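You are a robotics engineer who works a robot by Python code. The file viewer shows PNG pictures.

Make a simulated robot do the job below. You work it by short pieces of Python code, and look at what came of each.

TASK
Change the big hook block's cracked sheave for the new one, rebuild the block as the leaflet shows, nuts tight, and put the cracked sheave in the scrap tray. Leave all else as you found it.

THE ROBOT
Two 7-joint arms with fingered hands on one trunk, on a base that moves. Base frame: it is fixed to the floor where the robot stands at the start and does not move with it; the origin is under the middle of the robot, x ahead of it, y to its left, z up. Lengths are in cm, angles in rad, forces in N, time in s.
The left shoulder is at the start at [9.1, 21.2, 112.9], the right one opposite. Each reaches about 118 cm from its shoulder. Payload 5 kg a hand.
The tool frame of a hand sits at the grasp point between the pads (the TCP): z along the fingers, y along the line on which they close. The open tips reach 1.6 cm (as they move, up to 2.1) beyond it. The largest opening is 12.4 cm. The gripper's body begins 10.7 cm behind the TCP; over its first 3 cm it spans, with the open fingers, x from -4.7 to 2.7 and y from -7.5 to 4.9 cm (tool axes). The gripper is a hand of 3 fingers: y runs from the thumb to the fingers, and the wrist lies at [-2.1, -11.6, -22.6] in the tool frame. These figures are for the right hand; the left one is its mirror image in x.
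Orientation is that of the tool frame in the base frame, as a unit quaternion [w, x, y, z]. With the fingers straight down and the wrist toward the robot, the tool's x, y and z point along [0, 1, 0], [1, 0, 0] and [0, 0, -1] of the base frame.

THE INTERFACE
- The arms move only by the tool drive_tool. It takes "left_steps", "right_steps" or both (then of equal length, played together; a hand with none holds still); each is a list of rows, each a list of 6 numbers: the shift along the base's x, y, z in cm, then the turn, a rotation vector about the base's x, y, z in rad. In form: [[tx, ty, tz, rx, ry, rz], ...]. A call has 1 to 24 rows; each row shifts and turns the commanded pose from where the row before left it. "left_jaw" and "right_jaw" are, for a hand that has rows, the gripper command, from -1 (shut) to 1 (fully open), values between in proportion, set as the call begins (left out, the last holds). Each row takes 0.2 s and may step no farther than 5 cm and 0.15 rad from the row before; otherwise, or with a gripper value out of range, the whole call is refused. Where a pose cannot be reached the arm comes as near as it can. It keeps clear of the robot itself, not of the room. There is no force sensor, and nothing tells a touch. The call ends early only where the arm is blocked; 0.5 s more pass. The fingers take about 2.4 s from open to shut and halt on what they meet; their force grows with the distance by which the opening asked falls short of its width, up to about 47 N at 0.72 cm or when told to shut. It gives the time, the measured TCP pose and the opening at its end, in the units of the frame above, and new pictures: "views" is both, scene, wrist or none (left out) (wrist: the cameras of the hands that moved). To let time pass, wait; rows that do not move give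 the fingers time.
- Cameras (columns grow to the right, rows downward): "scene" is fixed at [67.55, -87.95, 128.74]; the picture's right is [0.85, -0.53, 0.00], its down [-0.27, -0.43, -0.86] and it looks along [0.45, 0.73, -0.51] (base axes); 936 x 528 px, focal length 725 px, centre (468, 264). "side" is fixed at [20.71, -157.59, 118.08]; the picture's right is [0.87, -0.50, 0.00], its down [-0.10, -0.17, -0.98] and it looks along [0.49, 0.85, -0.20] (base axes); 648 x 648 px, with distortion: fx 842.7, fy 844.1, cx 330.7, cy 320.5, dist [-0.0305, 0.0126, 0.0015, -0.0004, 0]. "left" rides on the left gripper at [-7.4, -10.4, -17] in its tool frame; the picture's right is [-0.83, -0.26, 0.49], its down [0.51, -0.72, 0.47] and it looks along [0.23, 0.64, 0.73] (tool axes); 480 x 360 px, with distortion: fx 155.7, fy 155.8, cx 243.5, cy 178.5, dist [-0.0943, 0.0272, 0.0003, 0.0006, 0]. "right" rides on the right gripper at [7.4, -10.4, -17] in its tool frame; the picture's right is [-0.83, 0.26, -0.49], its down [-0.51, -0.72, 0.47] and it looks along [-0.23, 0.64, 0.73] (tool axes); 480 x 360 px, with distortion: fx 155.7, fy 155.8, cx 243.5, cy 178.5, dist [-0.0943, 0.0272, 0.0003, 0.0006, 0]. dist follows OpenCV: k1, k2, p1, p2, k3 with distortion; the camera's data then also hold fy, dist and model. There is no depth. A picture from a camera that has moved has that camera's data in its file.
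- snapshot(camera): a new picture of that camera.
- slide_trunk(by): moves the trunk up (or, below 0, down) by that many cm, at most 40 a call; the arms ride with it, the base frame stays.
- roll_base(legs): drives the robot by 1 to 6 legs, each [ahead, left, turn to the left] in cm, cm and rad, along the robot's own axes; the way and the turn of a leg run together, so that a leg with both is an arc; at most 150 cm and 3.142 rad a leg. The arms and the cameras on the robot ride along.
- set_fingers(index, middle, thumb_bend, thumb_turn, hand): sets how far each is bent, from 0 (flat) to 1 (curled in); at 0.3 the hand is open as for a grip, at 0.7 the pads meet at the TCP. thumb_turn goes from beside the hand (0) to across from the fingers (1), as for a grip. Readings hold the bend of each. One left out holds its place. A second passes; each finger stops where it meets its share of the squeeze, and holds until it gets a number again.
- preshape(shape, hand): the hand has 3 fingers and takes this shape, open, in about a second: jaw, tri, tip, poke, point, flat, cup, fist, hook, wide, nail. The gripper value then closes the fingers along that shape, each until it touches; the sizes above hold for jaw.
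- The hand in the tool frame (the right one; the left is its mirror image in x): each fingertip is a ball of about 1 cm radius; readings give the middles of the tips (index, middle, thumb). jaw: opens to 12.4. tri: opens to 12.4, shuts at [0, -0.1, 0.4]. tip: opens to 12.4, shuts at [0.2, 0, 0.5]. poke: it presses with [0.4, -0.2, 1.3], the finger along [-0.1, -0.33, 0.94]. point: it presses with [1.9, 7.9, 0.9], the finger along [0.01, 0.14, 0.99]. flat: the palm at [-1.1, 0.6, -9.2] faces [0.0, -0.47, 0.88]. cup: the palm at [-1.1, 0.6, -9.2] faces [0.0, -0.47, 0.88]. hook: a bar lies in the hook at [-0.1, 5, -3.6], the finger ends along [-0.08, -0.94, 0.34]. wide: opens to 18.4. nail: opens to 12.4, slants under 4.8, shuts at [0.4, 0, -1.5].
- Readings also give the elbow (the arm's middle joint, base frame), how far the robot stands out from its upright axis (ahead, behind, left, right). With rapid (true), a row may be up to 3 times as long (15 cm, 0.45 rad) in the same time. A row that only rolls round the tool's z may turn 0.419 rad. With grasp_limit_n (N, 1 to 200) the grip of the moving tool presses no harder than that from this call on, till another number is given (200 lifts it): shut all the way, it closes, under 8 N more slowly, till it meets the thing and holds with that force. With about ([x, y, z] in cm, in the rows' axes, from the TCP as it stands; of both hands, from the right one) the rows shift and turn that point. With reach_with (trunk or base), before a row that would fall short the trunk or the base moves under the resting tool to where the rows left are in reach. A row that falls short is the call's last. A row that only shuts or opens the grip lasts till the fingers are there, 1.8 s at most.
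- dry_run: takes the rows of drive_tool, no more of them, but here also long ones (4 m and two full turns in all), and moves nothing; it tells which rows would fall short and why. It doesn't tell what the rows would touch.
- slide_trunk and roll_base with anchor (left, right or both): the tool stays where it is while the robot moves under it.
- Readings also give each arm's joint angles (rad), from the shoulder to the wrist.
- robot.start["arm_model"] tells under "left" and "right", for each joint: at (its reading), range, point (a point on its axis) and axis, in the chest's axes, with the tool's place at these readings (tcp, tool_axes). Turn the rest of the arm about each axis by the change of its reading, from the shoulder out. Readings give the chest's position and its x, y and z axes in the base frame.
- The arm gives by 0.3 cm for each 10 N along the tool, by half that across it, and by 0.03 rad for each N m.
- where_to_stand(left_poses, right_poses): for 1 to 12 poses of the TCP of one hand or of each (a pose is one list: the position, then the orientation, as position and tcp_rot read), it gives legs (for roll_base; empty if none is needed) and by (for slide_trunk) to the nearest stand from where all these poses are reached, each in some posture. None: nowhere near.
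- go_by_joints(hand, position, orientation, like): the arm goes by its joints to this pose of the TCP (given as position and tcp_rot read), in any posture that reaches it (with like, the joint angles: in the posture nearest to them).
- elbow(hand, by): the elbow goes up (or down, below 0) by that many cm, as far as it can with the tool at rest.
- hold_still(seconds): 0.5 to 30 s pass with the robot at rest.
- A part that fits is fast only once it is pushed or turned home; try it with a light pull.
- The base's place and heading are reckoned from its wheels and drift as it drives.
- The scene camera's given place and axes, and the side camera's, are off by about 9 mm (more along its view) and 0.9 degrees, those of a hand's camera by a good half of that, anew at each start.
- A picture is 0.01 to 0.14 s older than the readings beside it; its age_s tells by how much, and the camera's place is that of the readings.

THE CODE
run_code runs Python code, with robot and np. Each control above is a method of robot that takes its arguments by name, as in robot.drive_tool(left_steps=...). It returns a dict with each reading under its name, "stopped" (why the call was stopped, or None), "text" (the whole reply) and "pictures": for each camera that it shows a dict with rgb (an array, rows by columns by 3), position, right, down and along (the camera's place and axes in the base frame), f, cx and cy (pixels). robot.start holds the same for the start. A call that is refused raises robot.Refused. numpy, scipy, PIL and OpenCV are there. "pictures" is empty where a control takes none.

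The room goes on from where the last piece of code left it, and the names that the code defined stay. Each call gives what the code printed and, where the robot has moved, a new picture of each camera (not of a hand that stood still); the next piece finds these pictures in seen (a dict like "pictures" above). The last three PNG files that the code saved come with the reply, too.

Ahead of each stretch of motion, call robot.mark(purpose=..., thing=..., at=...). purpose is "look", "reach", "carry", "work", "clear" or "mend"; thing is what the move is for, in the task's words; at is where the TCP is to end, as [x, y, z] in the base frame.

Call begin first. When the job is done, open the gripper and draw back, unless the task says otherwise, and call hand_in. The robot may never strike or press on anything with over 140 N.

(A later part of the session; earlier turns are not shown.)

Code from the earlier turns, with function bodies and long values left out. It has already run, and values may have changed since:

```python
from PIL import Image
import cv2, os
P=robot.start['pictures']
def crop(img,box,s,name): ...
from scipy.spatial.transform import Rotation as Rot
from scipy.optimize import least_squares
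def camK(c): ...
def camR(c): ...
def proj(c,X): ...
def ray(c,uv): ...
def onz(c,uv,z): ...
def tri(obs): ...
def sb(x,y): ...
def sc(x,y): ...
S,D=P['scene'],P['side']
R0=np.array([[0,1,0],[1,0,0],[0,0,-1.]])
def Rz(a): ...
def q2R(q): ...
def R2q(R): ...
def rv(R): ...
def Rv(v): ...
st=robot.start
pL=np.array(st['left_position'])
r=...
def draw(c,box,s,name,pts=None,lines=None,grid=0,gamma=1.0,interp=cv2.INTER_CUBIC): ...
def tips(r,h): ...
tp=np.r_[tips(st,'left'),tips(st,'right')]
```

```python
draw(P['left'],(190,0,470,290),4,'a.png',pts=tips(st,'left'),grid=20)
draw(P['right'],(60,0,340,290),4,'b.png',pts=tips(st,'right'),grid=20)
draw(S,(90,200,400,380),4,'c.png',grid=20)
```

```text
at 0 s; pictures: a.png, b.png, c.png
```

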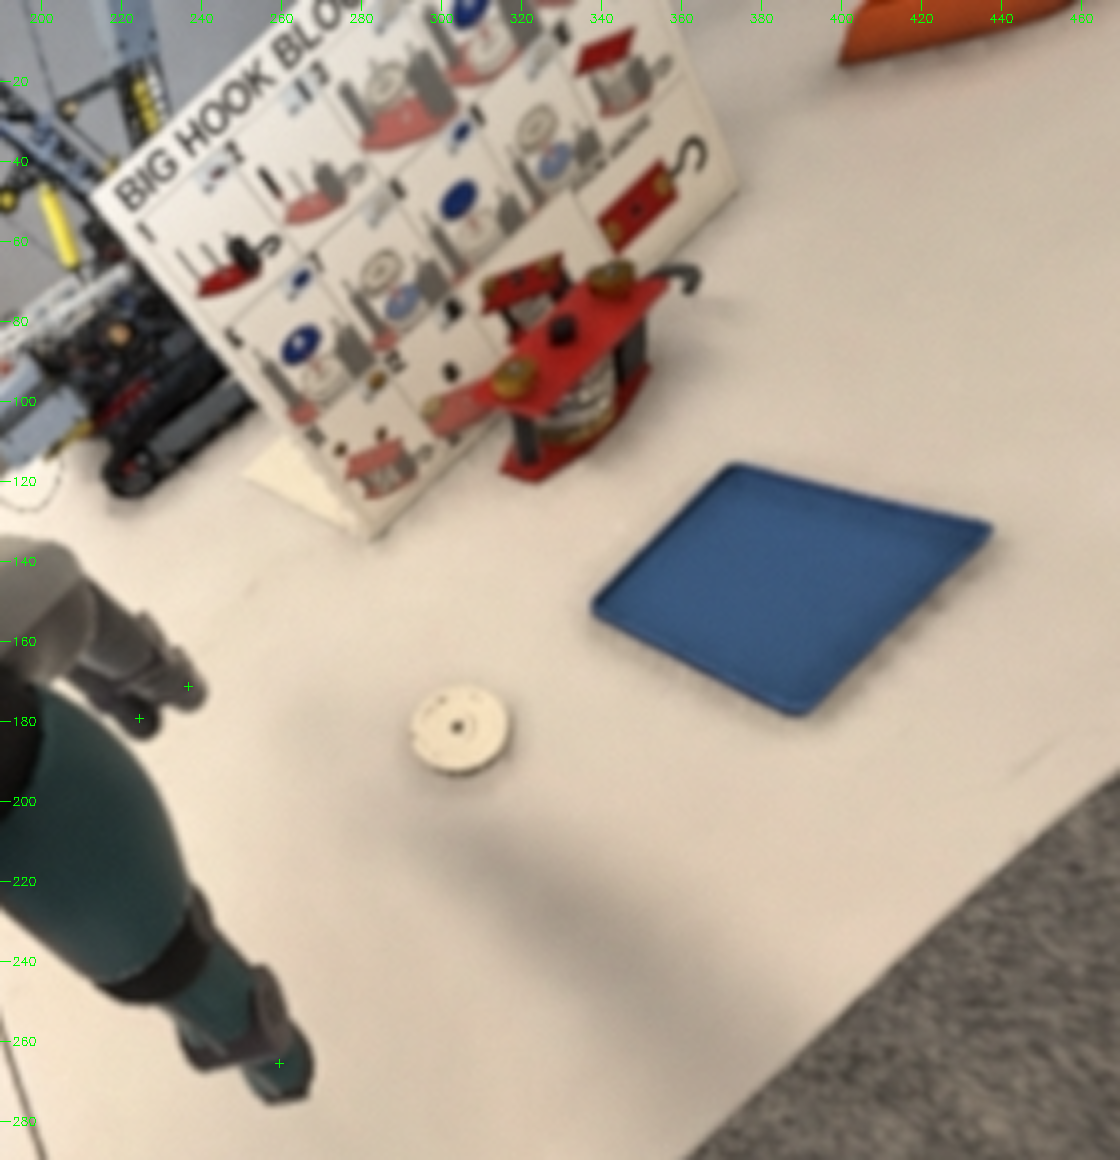

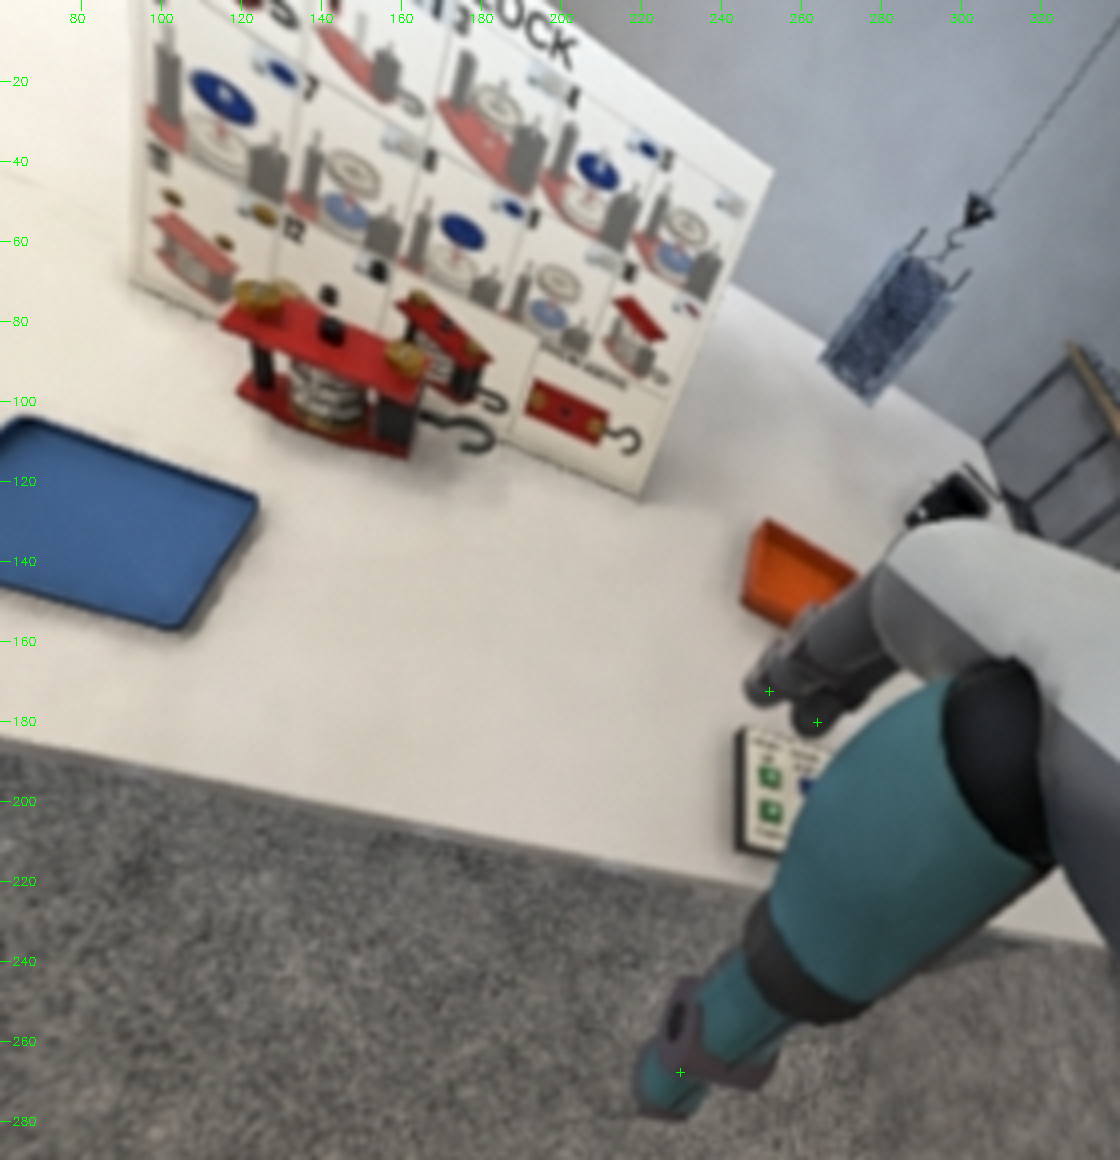

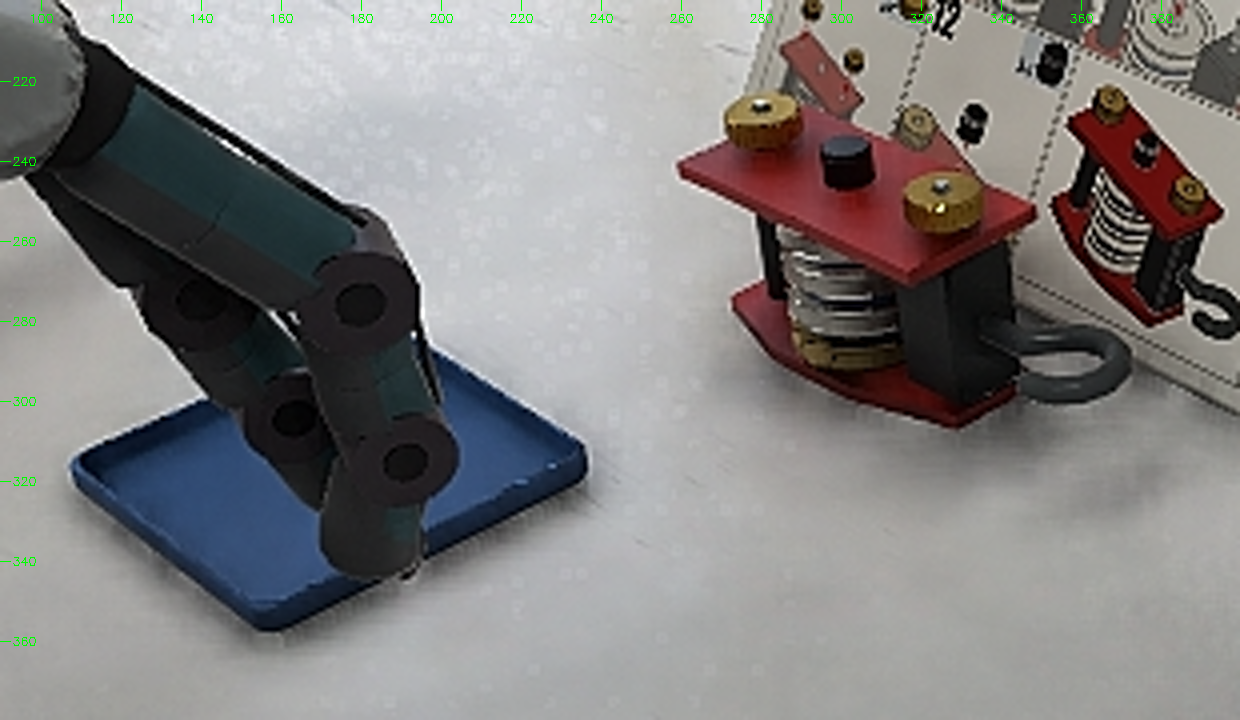

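```python
CAMS=['scene','side','left','right']
cal={k:np.zeros(6) for k in CAMS}
def orth(R):
    U,_,Vt=np.linalg.svd(R); return U@Vt
def fix(c,name,x=None):
    x=cal[name] if x is None else x
    R=orth(camR(c)); d=dict(c)
    d['position']=np.array(c['position'],float)+R.T@x[:3]
    R2=Rv(x[3:]).T@R
    d['right'],d['down'],d['along']=R2
    return d
OBS=[]  # (camname, camdict, key or xyz, uv, sigma)
def ob(cn,c,key,uv,sg=0.7): OBS.append((cn,c,key,np.array(uv,float),sg))
f4=lambda x0,y0,s:(lambda x,y:(x0+(x+0.5)/s-0.5,y0+(y+0.5)/s-0.5))
la=f4(190,0,4); ra=f4(60,0,4); s4=f4(90,200,4); sa=f4(270,50,4); d5=f4(50,90,5); s35=f4(0,30,3.5); d4=f4(130,210,4); s8=f4(245,205,8); d11=f4(225,305,11); l6=f4(270,40,6); r5=f4(0,40,5)
L0,Rr0=P['left'],P['right']
tab={
'b4':(sa(722,373),d4(942,208),la(470,8),ra(598,172)),
'b6':(sa(187,447),d4(568,310),la(301,344),ra(224,98)),
'b8':(sa(475,557),d4(774,343),la(459,200),ra(463,231)),
'b7':(sa(302,568),d4(651,370),la(401,302),ra(346,211)),
'b9':(sa(615,694),d4(869,408),la(554,161),ra(549,314)),
'fa':(sa(636,922),d4(882,545),la(638,208),ra(566,411)),
'cap12':(sa(253,722),None,la(451,372),ra(328,295)),
'lbr':(sa(803,1155),d4(993,662),la(738,189),ra(640,497)),
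'ltr':(sa(1108,246),d4(1184,101),None,ra(774,171)),
'ltl':(sa(233,23),d4(609,52),la(93,200),None),
'lbl':(None,d4(427,532),la(370,540),ra(131,283)),
'nutL':(s8(283,172),d11(280,143),l6(292,316),r5(622,158)),
'nutR':(s8(643,331),d11(630,208),l6(437,165),r5(810,236)),
'cap':(s8(456,285),d11(446,212),l6(364,257),r5(715,213)),
'pc1':(s8(113,290),d11(123,236),l6(330,385),r5(575,203)),
'pc2':(s8(580,503),d11(582,326),l6(527,178),r5(815,292)),
'pc3':(s8(832,372),d11(792,275),None,None),
'bc2':(s8(678,815),d11(632,665),l6(497,318),r5(810,372)),
'bc1':(s8(222,578),d11(180,565),l6(326,487),r5(597,293)),
'tr_nr':(s4(266,612),d4(182,660),l6(1008,548),r5(520,584)),
'tr_nl':(s4(71,466),d4(33,617),l6(722,832),r5(124,468)),
'tr_fr':(s4(586,448),d4(368,616),l6(622,455),r5(624,420)),
'tr_fl':(None,d4(215,575),l6(408,668),r5(330,318)),
'new':(None,d4(105,543),l6(206,850),None),
'or_fl':((571,355),(445,372),None,ra(767,519)),
'hk':((760,76),(549,209),None,ra(978,210)),
}
for k,v in tab.items():
    for cn,c,uv in zip(CAMS,(S,D,L0,Rr0),v):
        if uv is not None: ob(cn,c,k,uv,1.5 if k=='hk' else (1.0 if k.startswith('tr') else 0.6))
tL,tR=tips(st,'left'),tips(st,'right')
ob('scene',S,tR[1],s4(370,528),2); ob('scene',S,tL[0],s35(385,396),1.5)
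ob('side',D,tR[2],d5(481,1003),1);ob('side',D,tR[1],d5(944,982),1);ob('side',D,tL[2],d5(108,927),1);ob('side',D,tL[0],d5(418,906),1)
ob('left',L0,tL[0],la(186,690),1);ob('left',L0,tL[1],la(140,720),1);ob('left',L0,tL[2],la(278,1070),1.5)
ob('right',Rr0,tR[0],ra(765,686),1);ob('right',Rr0,tR[1],ra(813,717),1);ob('right',Rr0,tR[2],ra(672,1083),1.5)
PTS={}
def BA(verbose=True,extra=None):
    keys=sorted({o[2] for o in OBS if isinstance(o[2],str)})
    for k in keys:
        if k not in PTS: PTS[k]=tri([(fix(o[1],o[0]),o[3]) for o in OBS if isinstance(o[2],str) and o[2]==k])[0]
    idx={k:i for i,k in enumerate(keys)}
    groups={}
    for o in OBS: groups.setdefault(id(o[1]),[]).append(o)
    def res(x,det=False):
        cs={n:x[6*i:6*i+6] for i,n in enumerate(CAMS)}; X=x[24:].reshape(-1,3); out=[];dd=[]
        for g in groups.values():
            c=fix(g[0][1],g[0][0],cs[g[0][0]])
            XX=np.array([X[idx[o[2]]] if isinstance(o[2],str) else o[2] for o in g])
            e=proj(c,XX)-np.array([o[3] for o in g])
            out.append((e/np.array([o[4] for o in g])[:,None]).ravel())
            if det: dd+=[(o,ee) for o,ee in zip(g,e)]
        for n in CAMS:
            k=1 if n in('scene','side') else 0.55
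            out.append(cs[n]/(k*np.array([.7,.7,1.2,.013,.013,.013])))
        if extra: out.append(np.array(extra({k:X[idx[k]] for k in keys})))
        return dd if det else np.concatenate(out)
    x0=np.r_[np.concatenate([cal[n] for n in CAMS]),np.concatenate([PTS[k] for k in keys])]
    s=least_squares(res,x0,loss='soft_l1',f_scale=2,x_scale='jac')
    for i,n in enumerate(CAMS): cal[n]=s.x[6*i:6*i+6].copy()
    for k in keys: PTS[k]=s.x[24+3*idx[k]:27+3*idx[k]].copy()
    C=np.linalg.pinv(s.jac.T@s.jac); sd=np.sqrt(np.diag(C))
    if verbose:
        for n in CAMS: print(n,cal[n][:3],np.degrees(cal[n][3:]))
        for k in keys: print(k,PTS[k],sd[24+3*idx[k]:27+3*idx[k]])
        for o,e in res(s.x,True):
            if np.abs(e).max()>2*o[4]: print('big',o[0],o[2],e)
    print('cost',s.cost,len(s.fun))
BA()
```

```text
scene [ 0.1  -1.39 -0.3 ] [0.4  0.15 0.25]
side [-0.22 -0.48  1.45] [-0.17  0.1  -0.07]
left [-0.06 -0.12 -0.48] [ 0.23  0.17 -0.29]
right [0.07 0.07 0.59] [-0.3   0.23 -0.37]
b4 [114.76  -7.7   95.07] [0.25 0.18 0.21]
b6 [103.4   13.89  87.53] [0.21 0.19 0.19]
b7 [104.53   5.91  85.23] [0.21 0.18 0.19]
b8 [108.17  -1.41  87.54] [0.22 0.18 0.2 ]
b9 [109.31  -9.46  85.25] [0.23 0.18 0.21]
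bc1 [91.64  5.01 74.96] [0.17 0.18 0.18]
bc2 [95.66 -6.68 74.93] [0.18 0.17 0.19]
cap [95.11 -0.03 82.4 ] [0.17 0.16 0.17]
cap12 [101.6    4.98  79.95] [0.21 0.18 0.21]
fa [107.18 -14.38  79.36] [0.22 0.18 0.22]
hk [138.55 -36.16 107.25] [0.71 0.51 0.37]
lbl [95.66 16.47 75.06] [0.22 0.21 0.22]
lbr [108.03 -23.53  75.14] [0.24 0.19 0.24]
ltl [109.7   20.96 101.29] [0.26 0.24 0.2 ]
ltr [122.04 -18.94 101.35] [0.34 0.26 0.25]
new [77.62 19.13 75.93] [0.17 0.18 0.19]
nutL [93.63  4.37 83.1 ] [0.17 0.16 0.16]
nutR [96.75 -4.69 83.19] [0.17 0.16 0.17]
or_fl [114.4  -35.85  77.81] [0.3  0.25 0.28]
pc1 [90.49  4.77 81.43] [0.16 0.16 0.16]
pc2 [94.52 -7.01 81.69] [0.16 0.16 0.17]
pc3 [99.86 -5.11 81.65] [0.26 0.44 0.27]
tr_fl [80.22  8.86 75.96] [0.19 0.21 0.21]
tr_fr [84.   -3.   76.01] [0.17 0.2  0.19]
tr_nl [69.37  5.61 75.8 ] [0.14 0.2  0.17]
tr_nr [73.09 -6.41 75.88] [0.14 0.19 0.17]
big side or_fl [-1.47  0.27]
cost 28.93871635569142 234
at 0 s; pictures: none, as the robot has not moved
```

```python
B={'O':np.array([95.17,-0.12,75.0]),'h':0.33}
def bf(u,n,z):
    h=B['h']; return B['O']+np.multiply.outer(u,[np.sin(h),-np.cos(h),0])+np.multiply.outer(n,[np.cos(h),np.sin(h),0])+np.multiply.outer(z,[0,0,1.])
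def tob(X):
    h=B['h']; d=np.array(X)-B['O']; return np.stack([d@[np.sin(h),-np.cos(h),0],d@[np.cos(h),np.sin(h),0],d@[0,0,1.]],-1)
def circ(c,r,n=48):
    t=np.linspace(0,2*np.pi,n); return np.array(c)+np.c_[r*np.cos(t),r*np.sin(t),0*t]
def rect(u0,u1,n0,n1,z): return np.array([bf(u0,n0,z),bf(u1,n0,z),bf(u1,n1,z),bf(u0,n1,z),bf(u0,n0,z)])
for k in ['nutL','nutR','cap','pc1','pc2','pc3','bc1','bc2','lbl','lbr','ltl','ltr','tr_fl','tr_fr','tr_nl','tr_nr','new','or_fl']: print(k,tob(PTS[k]))
Sf,Df=fix(S,'scene'),fix(D,'side')
for n,a,b in [('beam nr bottom',s8(672,765),d11(640,622)),('beam nl bottom',s8(580,712),d11(540,600)),('beam fr bottom',s8(797,700),d11(745,605)),('hook root',s8(735,612),d11(700,488))]:
    print(n,tob(tri([(Sf,a),(Df,b)])[0]),tob(onz(Sf,a,75.5)))
lines=[rect(-6.2,6.2,-2.8,2.8,6.6),circ(bf(0,0,8),0.85),circ(bf(-4.8,0,7.9),1.3),circ(bf(4.8,0,7.9),1.3),circ(bf(0,0,0.55),2.5),rect(3.4,6.0,-1.7,1.7,0.5),circ(bf(-4.8,0,0.5),0.7),circ(bf(10.6,0,3.3),2.2)]
draw(Sf,(250,210,385,320),8,'a.png',lines=lines,gamma=0.7)
draw(Df,(228,310,320,372),12,'b.png',lines=lines,gamma=0.7)
draw(fix(Rr0,'right'),(105,62,195,122),12,'c.png',lines=lines,gamma=0.7)
```

```text
nutL [-4.75  0.    8.1 ]
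nutR [4.83 0.01 8.19]
cap [-0.1  -0.03  7.4 ]
pc1 [-6.14 -2.85  6.43]
pc2 [ 6.31 -2.85  6.69]
pc3 [6.24 2.81 6.65]
bc1 [-6.   -1.67 -0.04]
bc2 [ 6.37 -1.66 -0.07]
lbl [-15.54   5.84   0.06]
lbr [26.32  4.58  0.14]
ltl [-15.23  20.57  26.29]
ltr [26.51 19.32 26.35]
tr_fl [-13.34 -11.24   0.96]
tr_fr [ -0.9  -11.5    1.01]
tr_nl [-13.78 -22.56   0.8 ]
tr_nr [ -1.21 -22.93   0.88]
new [-23.9  -10.37   0.93]
or_fl [40.03  6.61  2.81]
beam nr bottom [ 6.3  -1.52  0.81] [ 5.84 -1.23  0.5 ]
beam nl bottom [ 3.57 -1.31  0.71] [ 3.29 -1.11  0.5 ]
beam fr bottom [6.04 1.56 0.51] [5.96 1.55 0.5 ]
hook root [6.21 0.24 3.02] [2.88 2.87 0.5 ]
at 0 s; pictures: a.png, b.png, c.png
```

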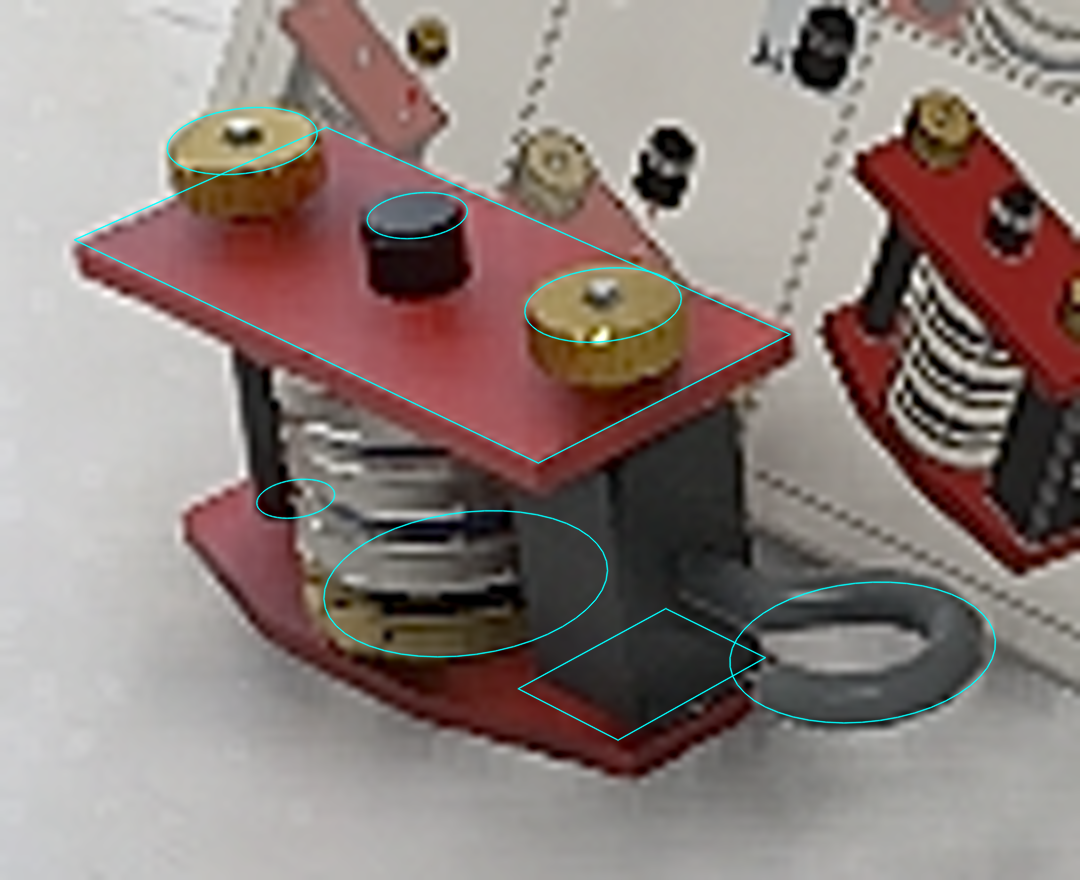

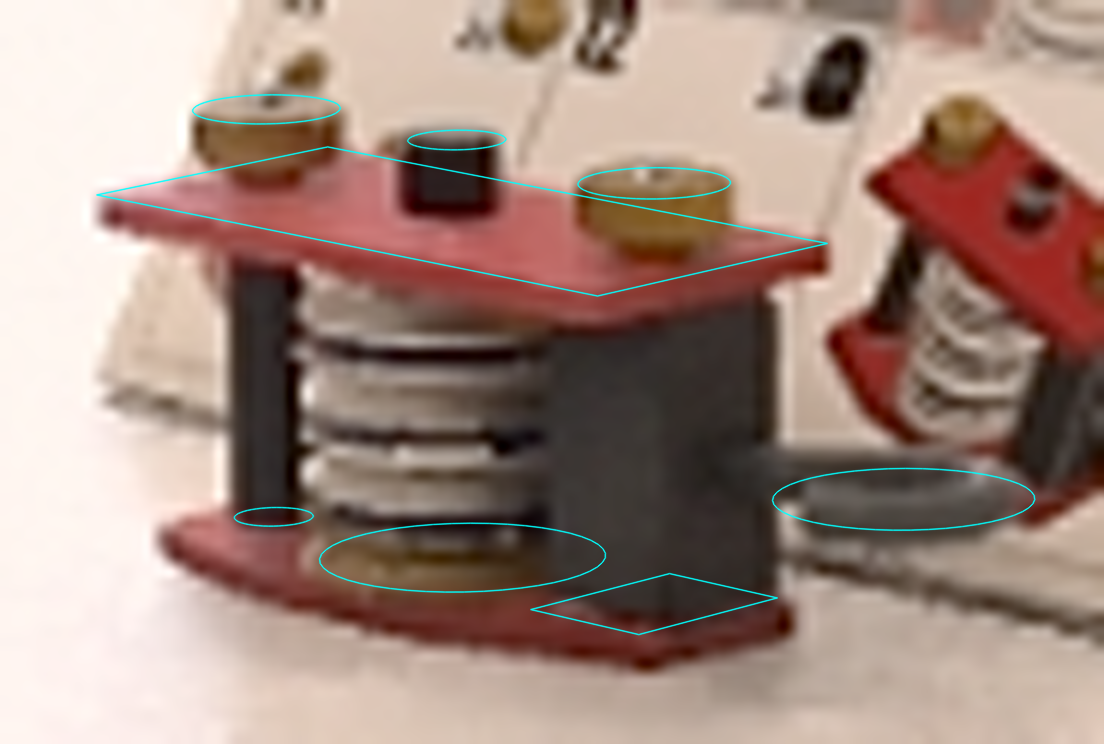

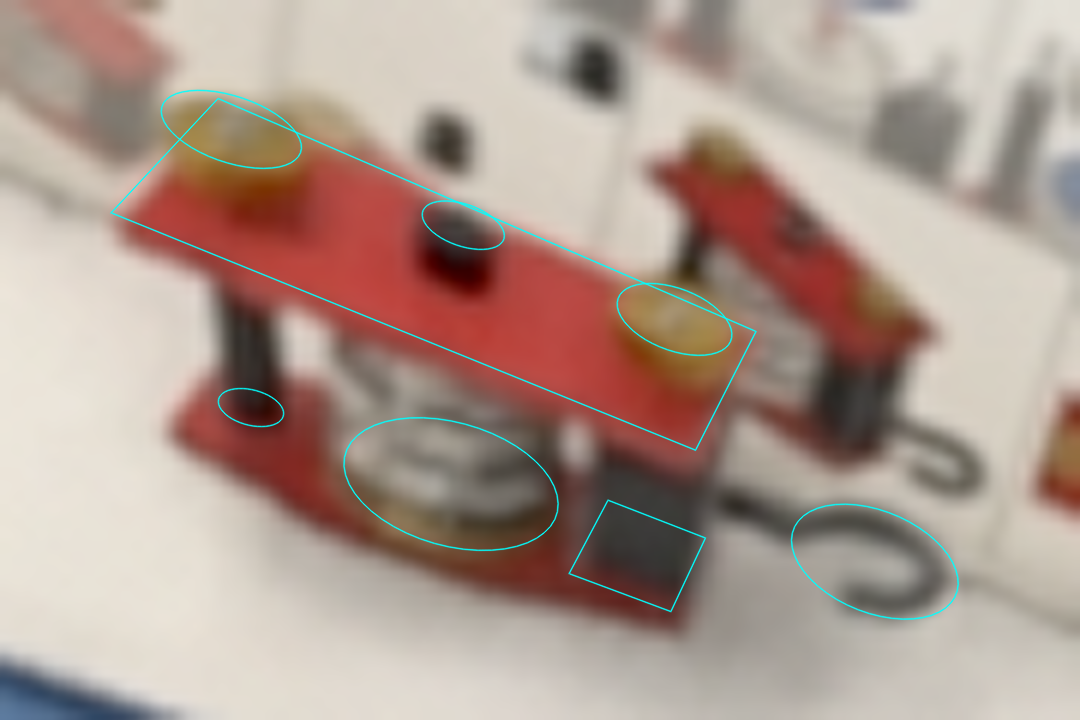

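```python
from scipy.spatial.transform import Slerp
from scipy.interpolate import CubicSpline, PchipInterpolator
AM=st['arm_model']
def fk(h,q,r):
    m=AM[h]; T=np.eye(4); pts=[]
    for i in range(7):
        p=np.array(m['point'][i]); a=np.array(m['axis'][i]); a=a/np.linalg.norm(a)
        pts.append(T[:3,:3]@p+T[:3,3])
        Ri=Rv(a*(q[i]-m['at'][i])); Ti=np.eye(4); Ti[:3,:3]=Ri; Ti[:3,3]=p-Ri@p; T=T@Ti
    C=np.array(r['chest axes']).T; c=np.array(r['chest position'])
    tcp=T[:3,:3]@m['tcp']+T[:3,3]; R=T[:3,:3]@np.array(m['tool_axes']).T
    return c+C@tcp,C@R,c+np.array(pts)@C.T
print(fk('left',st['left_joint angles'],st))
cmd={h:[np.array(st[h+'_position'],float),q2R(st[h+'_tcp_rot'])] for h in('left','right')}
last=st; LOG=[]
def pose(h,r=None):
    r=r or last; return np.array(r[h+'_position'],float),q2R(r[h+'_tcp_rot'])
def path(p0,R_0,way,n,ease=True,blend=0.0):
    """n poses through waypoints [(p,R)], corners rounded by blend (cm)"""
    Ps=[np.array(p0,float)]+[np.array(w[0],float) for w in way]; Rs=[R_0]+[w[1] for w in way]
    d=[max(np.linalg.norm(Ps[i+1]-Ps[i]),np.linalg.norm(rv(Rs[i+1]@Rs[i].T))*33,1e-4) for i in range(len(way))]
    s=np.r_[0,np.cumsum(d)]; sl=Slerp(s,Rot.from_matrix(np.array(Rs))); Ps=np.array(Ps)
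    t=np.arange(1,n+1)/n
    if ease:
        a=0.25; v=1/(1-a); t=np.where(t<a,v*t*t/(2*a),np.where(t>1-a,1-v*(1-t)**2/(2*a),v*(t-a/2)))
    out=[]
    for x in np.clip(t*s[-1],0,s[-1]):
        w=min(blend,x,s[-1]-x); xs=x+np.linspace(-w,w,15)
        out.append((np.array([np.interp(xs,s,Ps[:,k]).mean() for k in range(3)]),sl(x).as_matrix()))
    return out
def torows(p0,R_0,poses):
    rows=[];p,R=p0,R_0
    for q,Q in poses:
        rows.append([float(x) for x in np.r_[q-p,rv(Q@R.T)]]); p,R=q,Q
    return rows
def okrows(rows,vmax=4.9,wmax=0.148):
    a=np.array(rows); return np.linalg.norm(a[:,:3],axis=1).max()<=vmax and np.linalg.norm(a[:,3:],axis=1).max()<=wmax
def report(r,hs=('left','right')):
    print('t',r['t'],'stopped',r['stopped'])
    for h in hs:
        p,R=pose(h,r)
        print(h,'pos',p,'blk',tob(p),'err',p-cmd[h][0],'rot err(mrad)',1000*rv(R@cmd[h][1].T),'w',r[h+'_grip_width'],'\n   tips',r[h+'_fingertips'],'bend',r[h+'_bend'],'elb',r[h+'_elbow'],'q',r[h+'_joint angles'])
def send(PL=None,PR=None,lj=None,rj=None,views='none',dry=False,quiet=False,**kw):
    global last
    a={}
    if PL: a['left_steps']=torows(*cmd['left'],PL)
    if PR: a['right_steps']=torows(*cmd['right'],PR)
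    if dry:
        r=robot.dry_run(**a); print(r['text']); return r
    if lj is not None: a['left_jaw']=float(lj)
    if rj is not None: a['right_jaw']=float(rj)
    r=robot.drive_tool(views=views,**a,**kw); last=r
    if PL: cmd['left']=[PL[-1][0].copy(),PL[-1][1].copy()]
    if PR: cmd['right']=[PR[-1][0].copy(),PR[-1][1].copy()]
    LOG.append((r,{h:[x.copy() for x in cmd[h]] for h in cmd}))
    if r['stopped']: print('STOPPED',r['text'])
    if not quiet: report(r,[h for h,x in(('left',PL),('right',PR)) if x])
    return r
def move(L=None,R=None,n=None,vmax=4.0,wmax=0.14,blend=2.0,ease=True,**kw):
    ns=[n] if n else range(2,25)
    for k in ns:
        PL=path(*cmd['left'],L,k,ease,blend) if L else None
        PR=path(*cmd['right'],R,k,ease,blend) if R else None
        if n or all(okrows(torows(*cmd[h],X),vmax,wmax) for h,X in(('left',PL),('right',PR)) if X): break
    return send(PL,PR,**kw)
def Rdown(a=0): return Rz(B['h']+a)@R0
def Rhold(pitch,yaw):
    h=B['h']+yaw; u=np.array([np.sin(h),-np.cos(h),0]); n=np.array([np.cos(h),np.sin(h),0]); z=-u*np.cos(pitch)-np.array([0,0,1.])*np.sin(pitch)
    return np.c_[np.cross(n,z),n,z]
def ik(h,p,R,q0,r=None,ez=None):
    r=r or last; lo,hi=np.array(AM[h]['range']).T
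    def f(q):
        a,b,pts=fk(h,q,r); return np.r_[a-p,30*rv(b@R.T),0.05*(q-q0),0 if ez is None else 0.3*(pts[3][2]-ez)]
    s=least_squares(f,np.clip(q0,lo+1e-3,hi-1e-3),bounds=(lo,hi)); return s.x,np.linalg.norm(s.fun[:6]),fk(h,s.x,r)[2]
RH=Rhold(np.radians(25),np.radians(-8))
print(RH)
for ez in (None,85,95,105):
    q,e,pts=ik('right',bf(4.9,0,3.7),RH,np.array(st['right_joint angles']),ez=ez); print(q,round(e,2),pts[3],pts[5])
move(L=[(bf(-2,-3,17),Rdown(-0.3))],R=[(bf(14,-4,9),RH),(bf(4.9,0,3.7),RH)],dry=True)
```

```text
(array([69.42, 29.9 , 91.6 ]), array([[ 0.,  1.,  0.],
       [ 1., -0.,  0.],
       [ 0.,  0., -1.]]), array([[  9.11,  12.85, 112.85],
       [  9.11,  21.23, 112.85],
       [ 14.99,  30.81, 103.94],
       [ 31.94,  52.6 ,  84.63],
       [ 42.27,  47.16,  93.38],
       [ 57.82,  32.04, 114.14],
       [ 61.14,  32.04, 109.75]]))
[[-0.08  0.98 -0.17]
 [ 0.41  0.19  0.89]
 [ 0.91  0.   -0.42]]
[ 1.42  0.3  -0.44  0.98 -1.57  0.99 -3.  ] 0.34 [ 45.33 -33.73  84.03] [ 89.16 -27.78  86.54]
[ 1.44  0.33 -0.51  0.98 -1.51  0.96 -3.  ] 0.36 [ 45.48 -34.91  84.78] [ 89.17 -27.77  86.57]
[ 1.59  0.5  -0.99  1.03 -1.11  0.72 -3.  ] 1.45 [ 46.78 -41.28  91.03] [ 88.69 -27.32  87.6 ]
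[ 1.72  0.56 -1.27  1.07 -0.91  0.6  -3.  ] 2.76 [ 47.8  -43.76  95.77] [ 88.12 -26.74  88.87]
right hand would fall short: row 15 (row 15: joint 7 at its end (1 is at the shoulder); short by 0.6 cm and 0.0 rad; another posture of the arm reaches the last pose; with reach_with the robot looks for a place from which the rows are in reach)
left fingertips at the last pose, as now bent (base frame): [[98.7, 0.2, 91.6], [98.6, 2.7, 91.5], [84.4, 0.7, 91.9]]
right fingertips at the last pose, as now bent (base frame): [[103.6, -2.7, 79.2], [103.7, -3.6, 76.9], [89.6, -5.9, 78.5]]
at 0 s; pictures: scene, side
```

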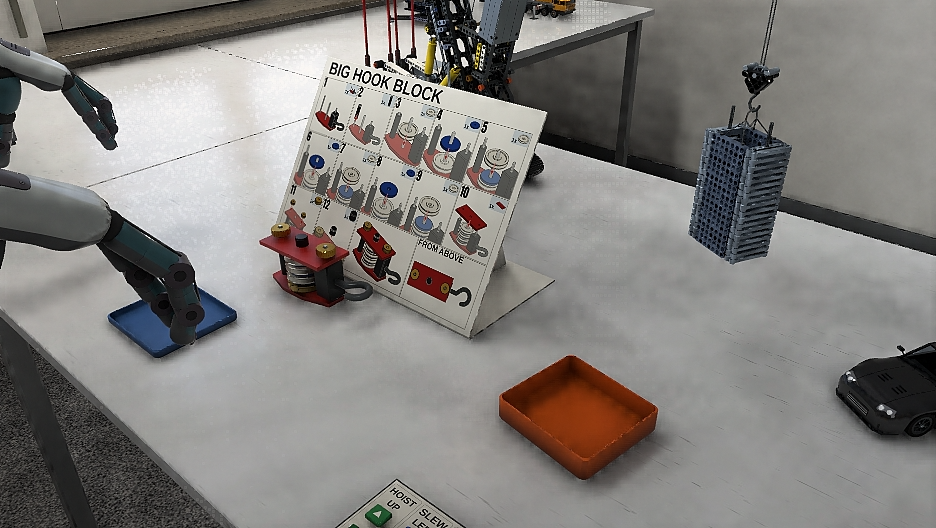

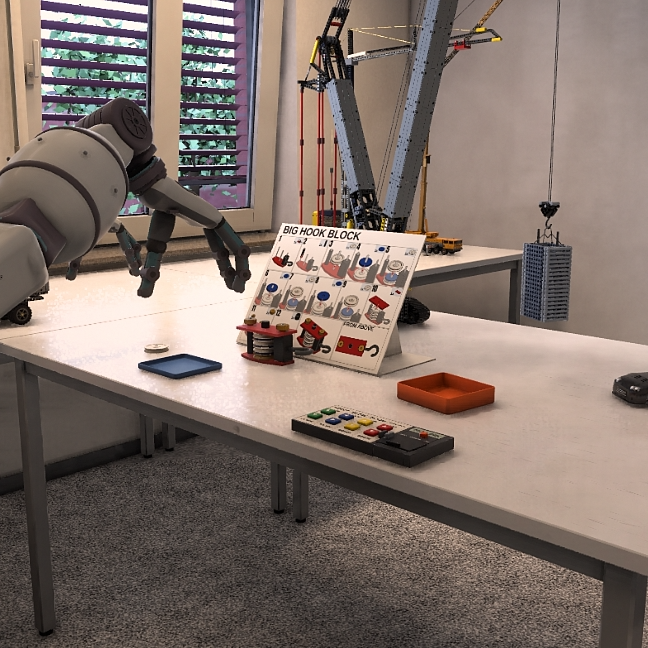

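```python
def ikfree(h,p,R,q0,ez):
    def f(q):
        a,b,pts=fk(h,q,last); return np.r_[a-p,30*rv(b@R.T),0.01*(q-q0),0.3*(pts[3][2]-ez)]
    s=least_squares(f,q0); return s.x,np.linalg.norm(s.fun[:6]),fk(h,s.x,last)[2]
for pit in (25,35,45):
  for yw in (0,-10):
    for ez in (84,90,96):
        q,e,pts=ikfree('right',bf(4.9,0,3.7),Rhold(np.radians(pit),np.radians(yw)),np.array([1.44,.33,-.51,.98,-1.5,.96,-3]),ez); print(pit,yw,ez,q,round(e,2),pts[3],pts[5])
for pit in (30,35,40):
    RH=Rhold(np.radians(pit),np.radians(-8))
    move(R=[(bf(14,-4,9),RH),(bf(4.9,0,3.7),RH)],dry=True)
for u in (-4.8,4.8):
  for sgn in (1,-1):
    rows=[list(bf(u,0,8)-pL)+[0,0,0]]+[[0,0,0,0,0,sgn*0.15]]*20
    r=robot.dry_run(left_steps=rows); print(u,sgn,r['text'][:200])
```

```text
25 0 84 [ 1.48  0.07  0.06  0.78 -1.95  1.35 -3.22] 0.23 [ 48.3  -24.67  85.41] [ 92.42 -28.66  86.3 ]
25 0 90 [ 1.59  0.34 -0.73  0.76 -1.19  1.04 -3.23] 0.0 [ 49.   -34.84  90.  ] [ 92.72 -28.7   86.31]
25 0 96 [ 1.76  0.44 -1.29  0.76 -0.62  0.88 -3.39] 0.0 [ 50.58 -38.37  96.  ] [ 92.72 -28.7   86.31]
25 -10 84 [ 1.42  0.32 -0.48  1.01 -1.54  0.94 -2.98] 0.0 [ 44.95 -34.72  84.  ] [ 88.62 -27.64  86.31]
25 -10 90 [ 1.57  0.48 -0.95  1.01 -1.09  0.72 -3.06] 0.0 [ 46.46 -40.73  90.  ] [ 88.62 -27.64  86.31]
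25 -10 96 [ 1.74  0.55 -1.35  1.01 -0.63  0.58 -3.25] 0.0 [ 48.26 -43.13  96.  ] [ 88.62 -27.64  86.31]
35 0 84 [ 1.47  0.06  0.05  0.89 -2.11  1.36 -3.21] 0.15 [ 48.08 -23.94  85.01] [ 92.   -27.13  89.87]
35 0 90 [ 1.58  0.36 -0.71  0.87 -1.41  1.02 -3.14] 0.0 [ 48.71 -35.66  90.  ] [ 92.19 -27.14  89.9 ]
35 0 96 [ 1.75  0.46 -1.19  0.87 -0.95  0.84 -3.24] 0.0 [ 50.08 -39.52  96.  ] [ 92.19 -27.14  89.9 ]
35 -10 84 [ 1.42  0.31 -0.44  1.08 -1.79  1.   -2.9 ] 0.0 [ 45.2  -34.04  84.  ] [ 88.37 -26.01  89.9 ]
35 -10 90 [ 1.56  0.48 -0.89  1.08 -1.43  0.77 -2.88] 0.0 [ 46.53 -40.59  90.  ] [ 88.37 -26.01  89.9 ]
35 -10 96 [ 1.73  0.56 -1.26  1.08 -1.07  0.6  -2.97] 0.0 [ 48.09 -43.43  96.  ] [ 88.37 -26.01  89.9 ]
45 0 84 [ 1.46  0.04  0.03  0.98 -2.28  1.38 -3.2 ] 0.09 [ 47.9  -22.96  84.68] [ 91.34 -25.01  93.12]
45 0 90 [ 1.58  0.36 -0.7   0.97 -1.64  1.04 -3.06] 0.0 [ 48.62 -35.89  90.  ] [ 91.46 -25.02  93.15]
45 0 96 [ 1.74  0.47 -1.13  0.97 -1.26  0.84 -3.09] 0.0 [ 49.86 -40.01  96.  ] [ 91.46 -25.02  93.15]
45 -10 84 [ 1.43  0.28 -0.41  1.14 -2.02  1.08 -2.84] 0.0 [ 45.61 -32.8   84.  ] [ 88.02 -23.79  93.15]
45 -10 90 [ 1.57  0.46 -0.84  1.14 -1.71  0.85 -2.76] 0.0 [ 46.87 -39.92  90.  ] [ 88.02 -23.79  93.15]
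45 -10 96 [ 1.73  0.55 -1.19  1.14 -1.45  0.67 -2.76] 0.0 [ 48.26 -43.13  96.  ] [ 88.02 -23.8   93.15]
every row is in reach
right fingertips at the last pose, as now bent (base frame): [[103.6, -2.6, 79.2], [103.8, -3.7, 76.9], [89.6, -5.9, 78.5]]
every row is in reach
right fingertips at the last pose, as now bent (base frame): [[103.5, -2.6, 79.1], [103.8, -3.9, 77.0], [89.6, -5.9, 78.5]]
every row is in reach
right fingertips at the last pose, as now bent (base frame): [[103.5, -2.5, 79.0], [103.8, -4.0, 77.0], [89.6, -5.9, 78.5]]
-4.8 1 left hand would fall short: row 16, 17, 18, 19, 20, 21 (row 16: joint 6 at its end (1 is at the shoulder); short by 0.4 cm and 0.175 rad; no clear posture reaches the last pose from here; it does with
-4.8 -1 left hand would fall short: row 16, 17, 18, 19, 20, 21 (row 16: the arm is stretched; short by 0.2 cm and 0.175 rad; no clear posture reaches the last pose from here; it does with the base 10.0 cm ahe
4.8 1 left hand would fall short: row 12, 13, 14, 15, 16, 17, 18, 19, 20, 21 (row 12: the arm is stretched; short by 0.2 cm and 0.157 rad; no clear posture reaches the last pose from here; it does with the 
4.8 -1 left hand would fall short: row 13, 14, 15, 16, 17, 18, 19, 20, 21 (row 13: the arm is stretched; short by 0.1 cm and 0.122 rad; no clear posture reaches the last pose from here; it does with the base
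at 0 s; pictures: scene, side
```

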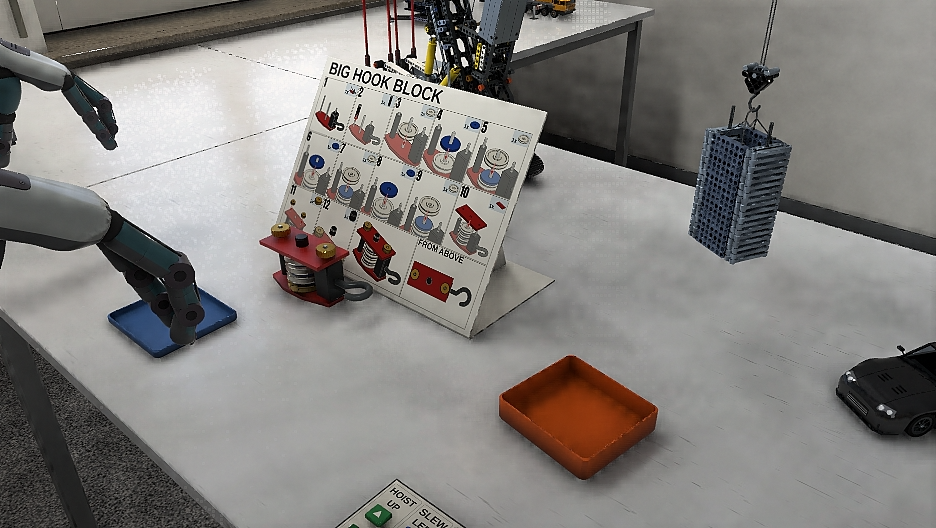

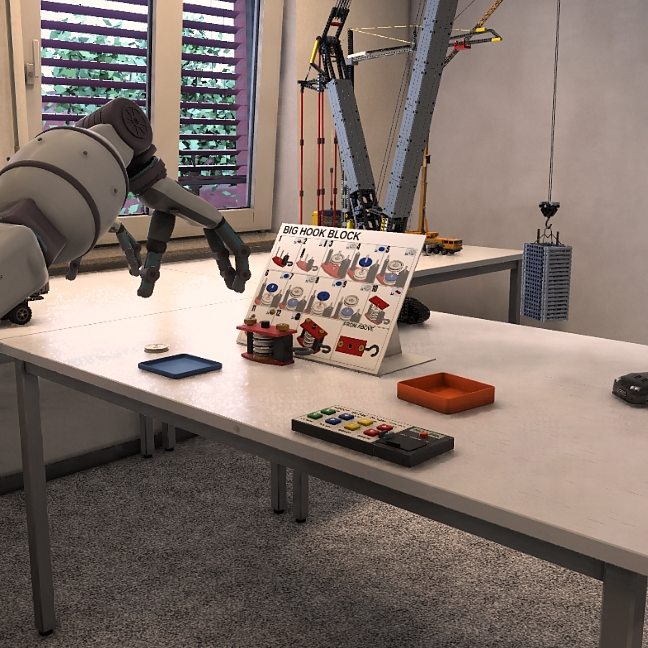

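```python
for dx in (0,12,16):
    rr=dict(st); rr['chest position']=np.array(st['chest position'])+[dx,0,0]
    for pit in (32,):
      for ez in (84,90,96):
        q,e,pts=ik('right',bf(4.9,0,3.7),Rhold(np.radians(pit),np.radians(-8)),np.array([1.44,.33,-.51,.98,-1.5,.96,-2.8]),r=rr,ez=ez); print(dx,'R',q,round(e,2),pts[3])
    for u in (-4.8,4.8):
        for sgn in (1,-1):
            q=np.array(st['left_joint angles']); 
            for k in range(0,22):
                a=sgn*0.15*k
                q2,e,pts=ik('left',bf(u,0,8),Rz(a)@R0,q,r=rr)
                if e>0.1: break
                q=q2; el=pts[3]
            print(dx,u,round(a-sgn*.15,2),q,el)
```

```text
0 R [ 1.42  0.28 -0.39  1.02 -1.74  1.04 -2.97] 0.0 [ 45.59 -32.87  84.  ]
0 R [ 1.57  0.46 -0.88  1.02 -1.31  0.8  -2.99] 0.0 [ 46.89 -39.87  90.  ]
0 R [ 1.68  0.53 -1.16  1.05 -1.09  0.67 -3.  ] 0.66 [ 47.82 -42.51  94.28]
0 -4.8 1.95 [ 1.89 -0.39  0.38  0.4  -1.05 -2.01  2.01] [ 53.1    4.22 104.09]
0 -4.8 -1.95 [ 1.91  0.05 -0.63  0.44  1.27 -1.76 -1.64] [ 56.2   21.54 103.68]
0 4.8 1.35 [ 1.87 -0.29 -0.58  0.48 -0.16 -1.87  1.73] [ 53.2    5.49 102.38]
0 4.8 -1.65 [ 1.97 -0.09 -0.56  0.28  1.17 -1.52 -1.42] [ 56.29  15.14 106.61]
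12 R [ 1.31  0.61 -0.72  1.49 -1.59  0.78 -2.69] 0.0 [ 49.82 -46.51  84.  ]
12 R [ 1.47  0.72 -1.01  1.49 -1.39  0.6  -2.71] 0.0 [ 51.62 -50.24  90.  ]
12 R [ 1.66  0.78 -1.32  1.49 -1.13  0.44 -2.81] 0.0 [ 53.57 -52.16  96.  ]
12 -4.8 1.2 [ 1.28 -0.38 -0.15  1.51 -0.96 -2.01  1.02] [51.71  2.93 80.75]
12 -4.8 -3.0 [ 2.07  0.19 -1.56  0.87  1.93 -2.01 -2.39] [ 68.55  26.94 108.52]
12 4.8 1.05 [ 1.37 -0.35 -0.32  1.33 -0.74 -2.01  1.14] [54.72  3.56 83.53]
12 4.8 -3.0 [ 2.14 -0.16 -1.91  0.34  2.19 -2.01 -2.62] [ 67.78  10.4  110.44]
16 R [ 1.26  0.68 -0.74  1.62 -1.62  0.73 -2.61] 0.0 [ 51.25 -49.15  84.  ]
16 R [ 1.43  0.78 -1.02  1.62 -1.46  0.56 -2.62] 0.0 [ 53.19 -52.59  90.  ]
16 R [ 1.63  0.84 -1.32  1.62 -1.25  0.4  -2.69] 0.0 [ 55.27 -54.4   96.  ]
16 -4.8 1.05 [ 1.18 -0.36 -0.22  1.69 -0.92 -2.01  0.87] [52.63  3.82 77.62]
16 -4.8 -3.0 [ 2.02  0.28 -1.46  1.08  1.9  -2.01 -2.25] [ 71.61  31.1  106.34]
16 4.8 0.9 [ 1.27 -0.33 -0.37  1.52 -0.73 -2.01  0.98] [55.72  4.3  80.02]
16 4.8 -3.0 [ 2.05  0.04 -1.51  0.76  1.9  -2.01 -2.34] [ 72.78  19.53 107.78]
at 0 s; pictures: none, as the robot has not moved
```

```python
robot.mark(purpose='reach',thing='big hook block',at=[79.5,29.7,91.5])
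r=robot.roll_base(legs=[[10,0,0]]); last=r; print(r['text'])
cmd={h:list(pose(h)) for h in('left','right')}
```

```text
t: 1.6
left_position: [79.48, 29.87, 91.51]
left_tcp_rot: [0.0, 0.707, 0.707, -0.001]
left_grip_width: 12.36
left_shape: jaw
left_bend: [0.3, 0.3, 0.3, 0.97]
left_fingertips: [[-0.93, 7.1, 0.44], [1.59, 7.05, 0.46], [-0.03, -7.2, 0.21]]
left_joint angles: [1.178, 0.731, -0.218, 2.157, 0.716, -1.813, 0.545]
left_elbow: [41.9, 52.54, 84.63]
right_position: [76.16, -35.14, 97.75]
right_tcp_rot: [-0.001, 0.707, 0.707, -0.001]
right_grip_width: 12.36
right_shape: jaw
right_bend: [0.3, 0.3, 0.3, 0.97]
right_fingertips: [[0.88, 7.03, 0.41], [-1.62, 7.08, 0.49], [0.0, -7.21, 0.21]]
right_joint angles: [1.368, 1.164, -0.442, 2.185, -2.07, 1.574, -2.41]
right_elbow: [35.55, -64.44, 100.64]
trunk travel left (down, up): [-31.9, 24.4]
robot x, y, heading: [9.9, 0.27, 0.001]
stands out: [79.1, 29.0, 62.0, 74.0]
chest position: [17.59, 0.12, 114.07]
chest axes: [[0.8279, -0.0001, -0.5608], [0.0001, 1.0, 0.0], [0.5608, -0.0001, 0.8279]]
at 2 s; pictures: scene, right, left, side
```

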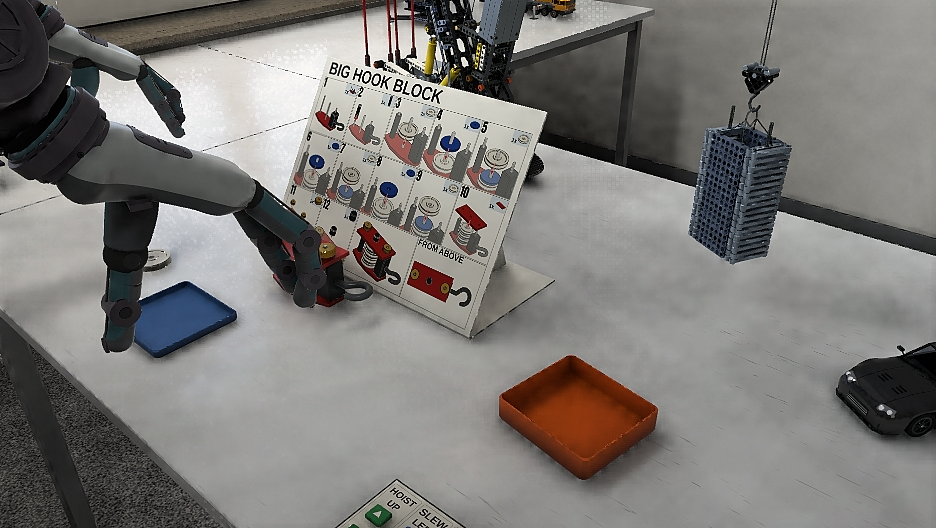

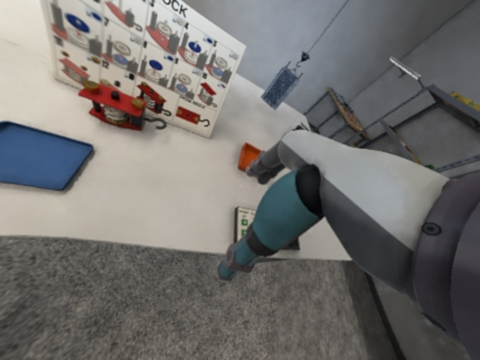

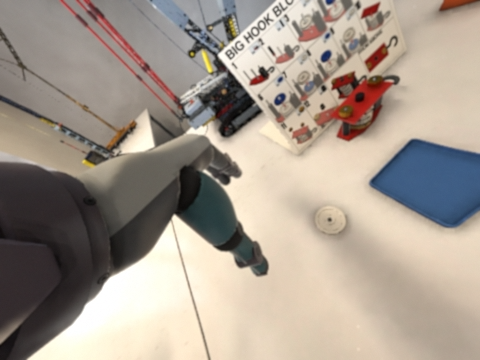

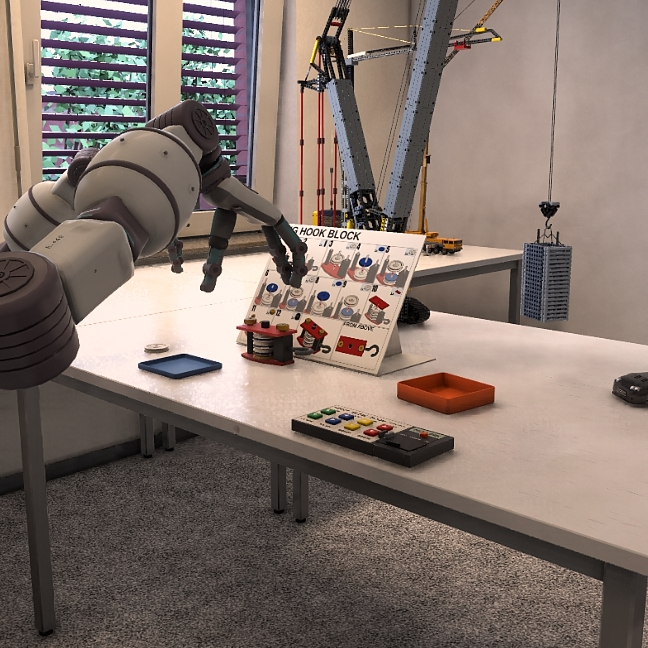

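```python
P1={k:v for k,v in seen.items()}; st1=last
RH=Rhold(np.radians(32),np.radians(-8))
robot.mark(purpose='reach',thing='big hook block',at=list(bf(11,-2,8)))
r=move(L=[(bf(-1,-2,15),Rdown(0))],R=[(bf(16,-8,13),RH),(bf(11,-2,8),RH)],lj=-0.42,rj=-0.1,blend=4,vmax=3.5,wmax=0.12)
```

```text
t 5.0 stopped None
left pos [93.01  0.14 90.08] blk [-0.95 -1.96 15.08] err [ 0.06 -0.04  0.08] rot err(mrad) [3.95 2.09 0.99] w 3.62 
   tips [[-0.84, 2.7, 0.55], [1.55, 2.85, 0.49], [-0.04, -2.86, 0.22]] bend [0.58, 0.58, 0.58, 1.0] elb [60.14, 29.63, 89.27] q [1.59, 0.225, -0.791, 1.695, 0.288, -1.939, 1.044]
right pos [ 96.96 -11.26  83.22] blk [11.12 -1.92  8.22] err [ 0.12 -0.09  0.22] rot err(mrad) [ 1.01 -2.21 -2.16] w 5.4 
   tips [[0.72, 3.7, 0.5], [-1.47, 3.85, 0.52], [0.0, -3.82, 0.33]] bend [0.52, 0.52, 0.53, 1.0] elb [47.65, -44.05, 82.02] q [1.267, 0.532, -0.428, 1.44, -1.655, 1.03, -2.758]
at 5 s; pictures: scene, right, left, side
```

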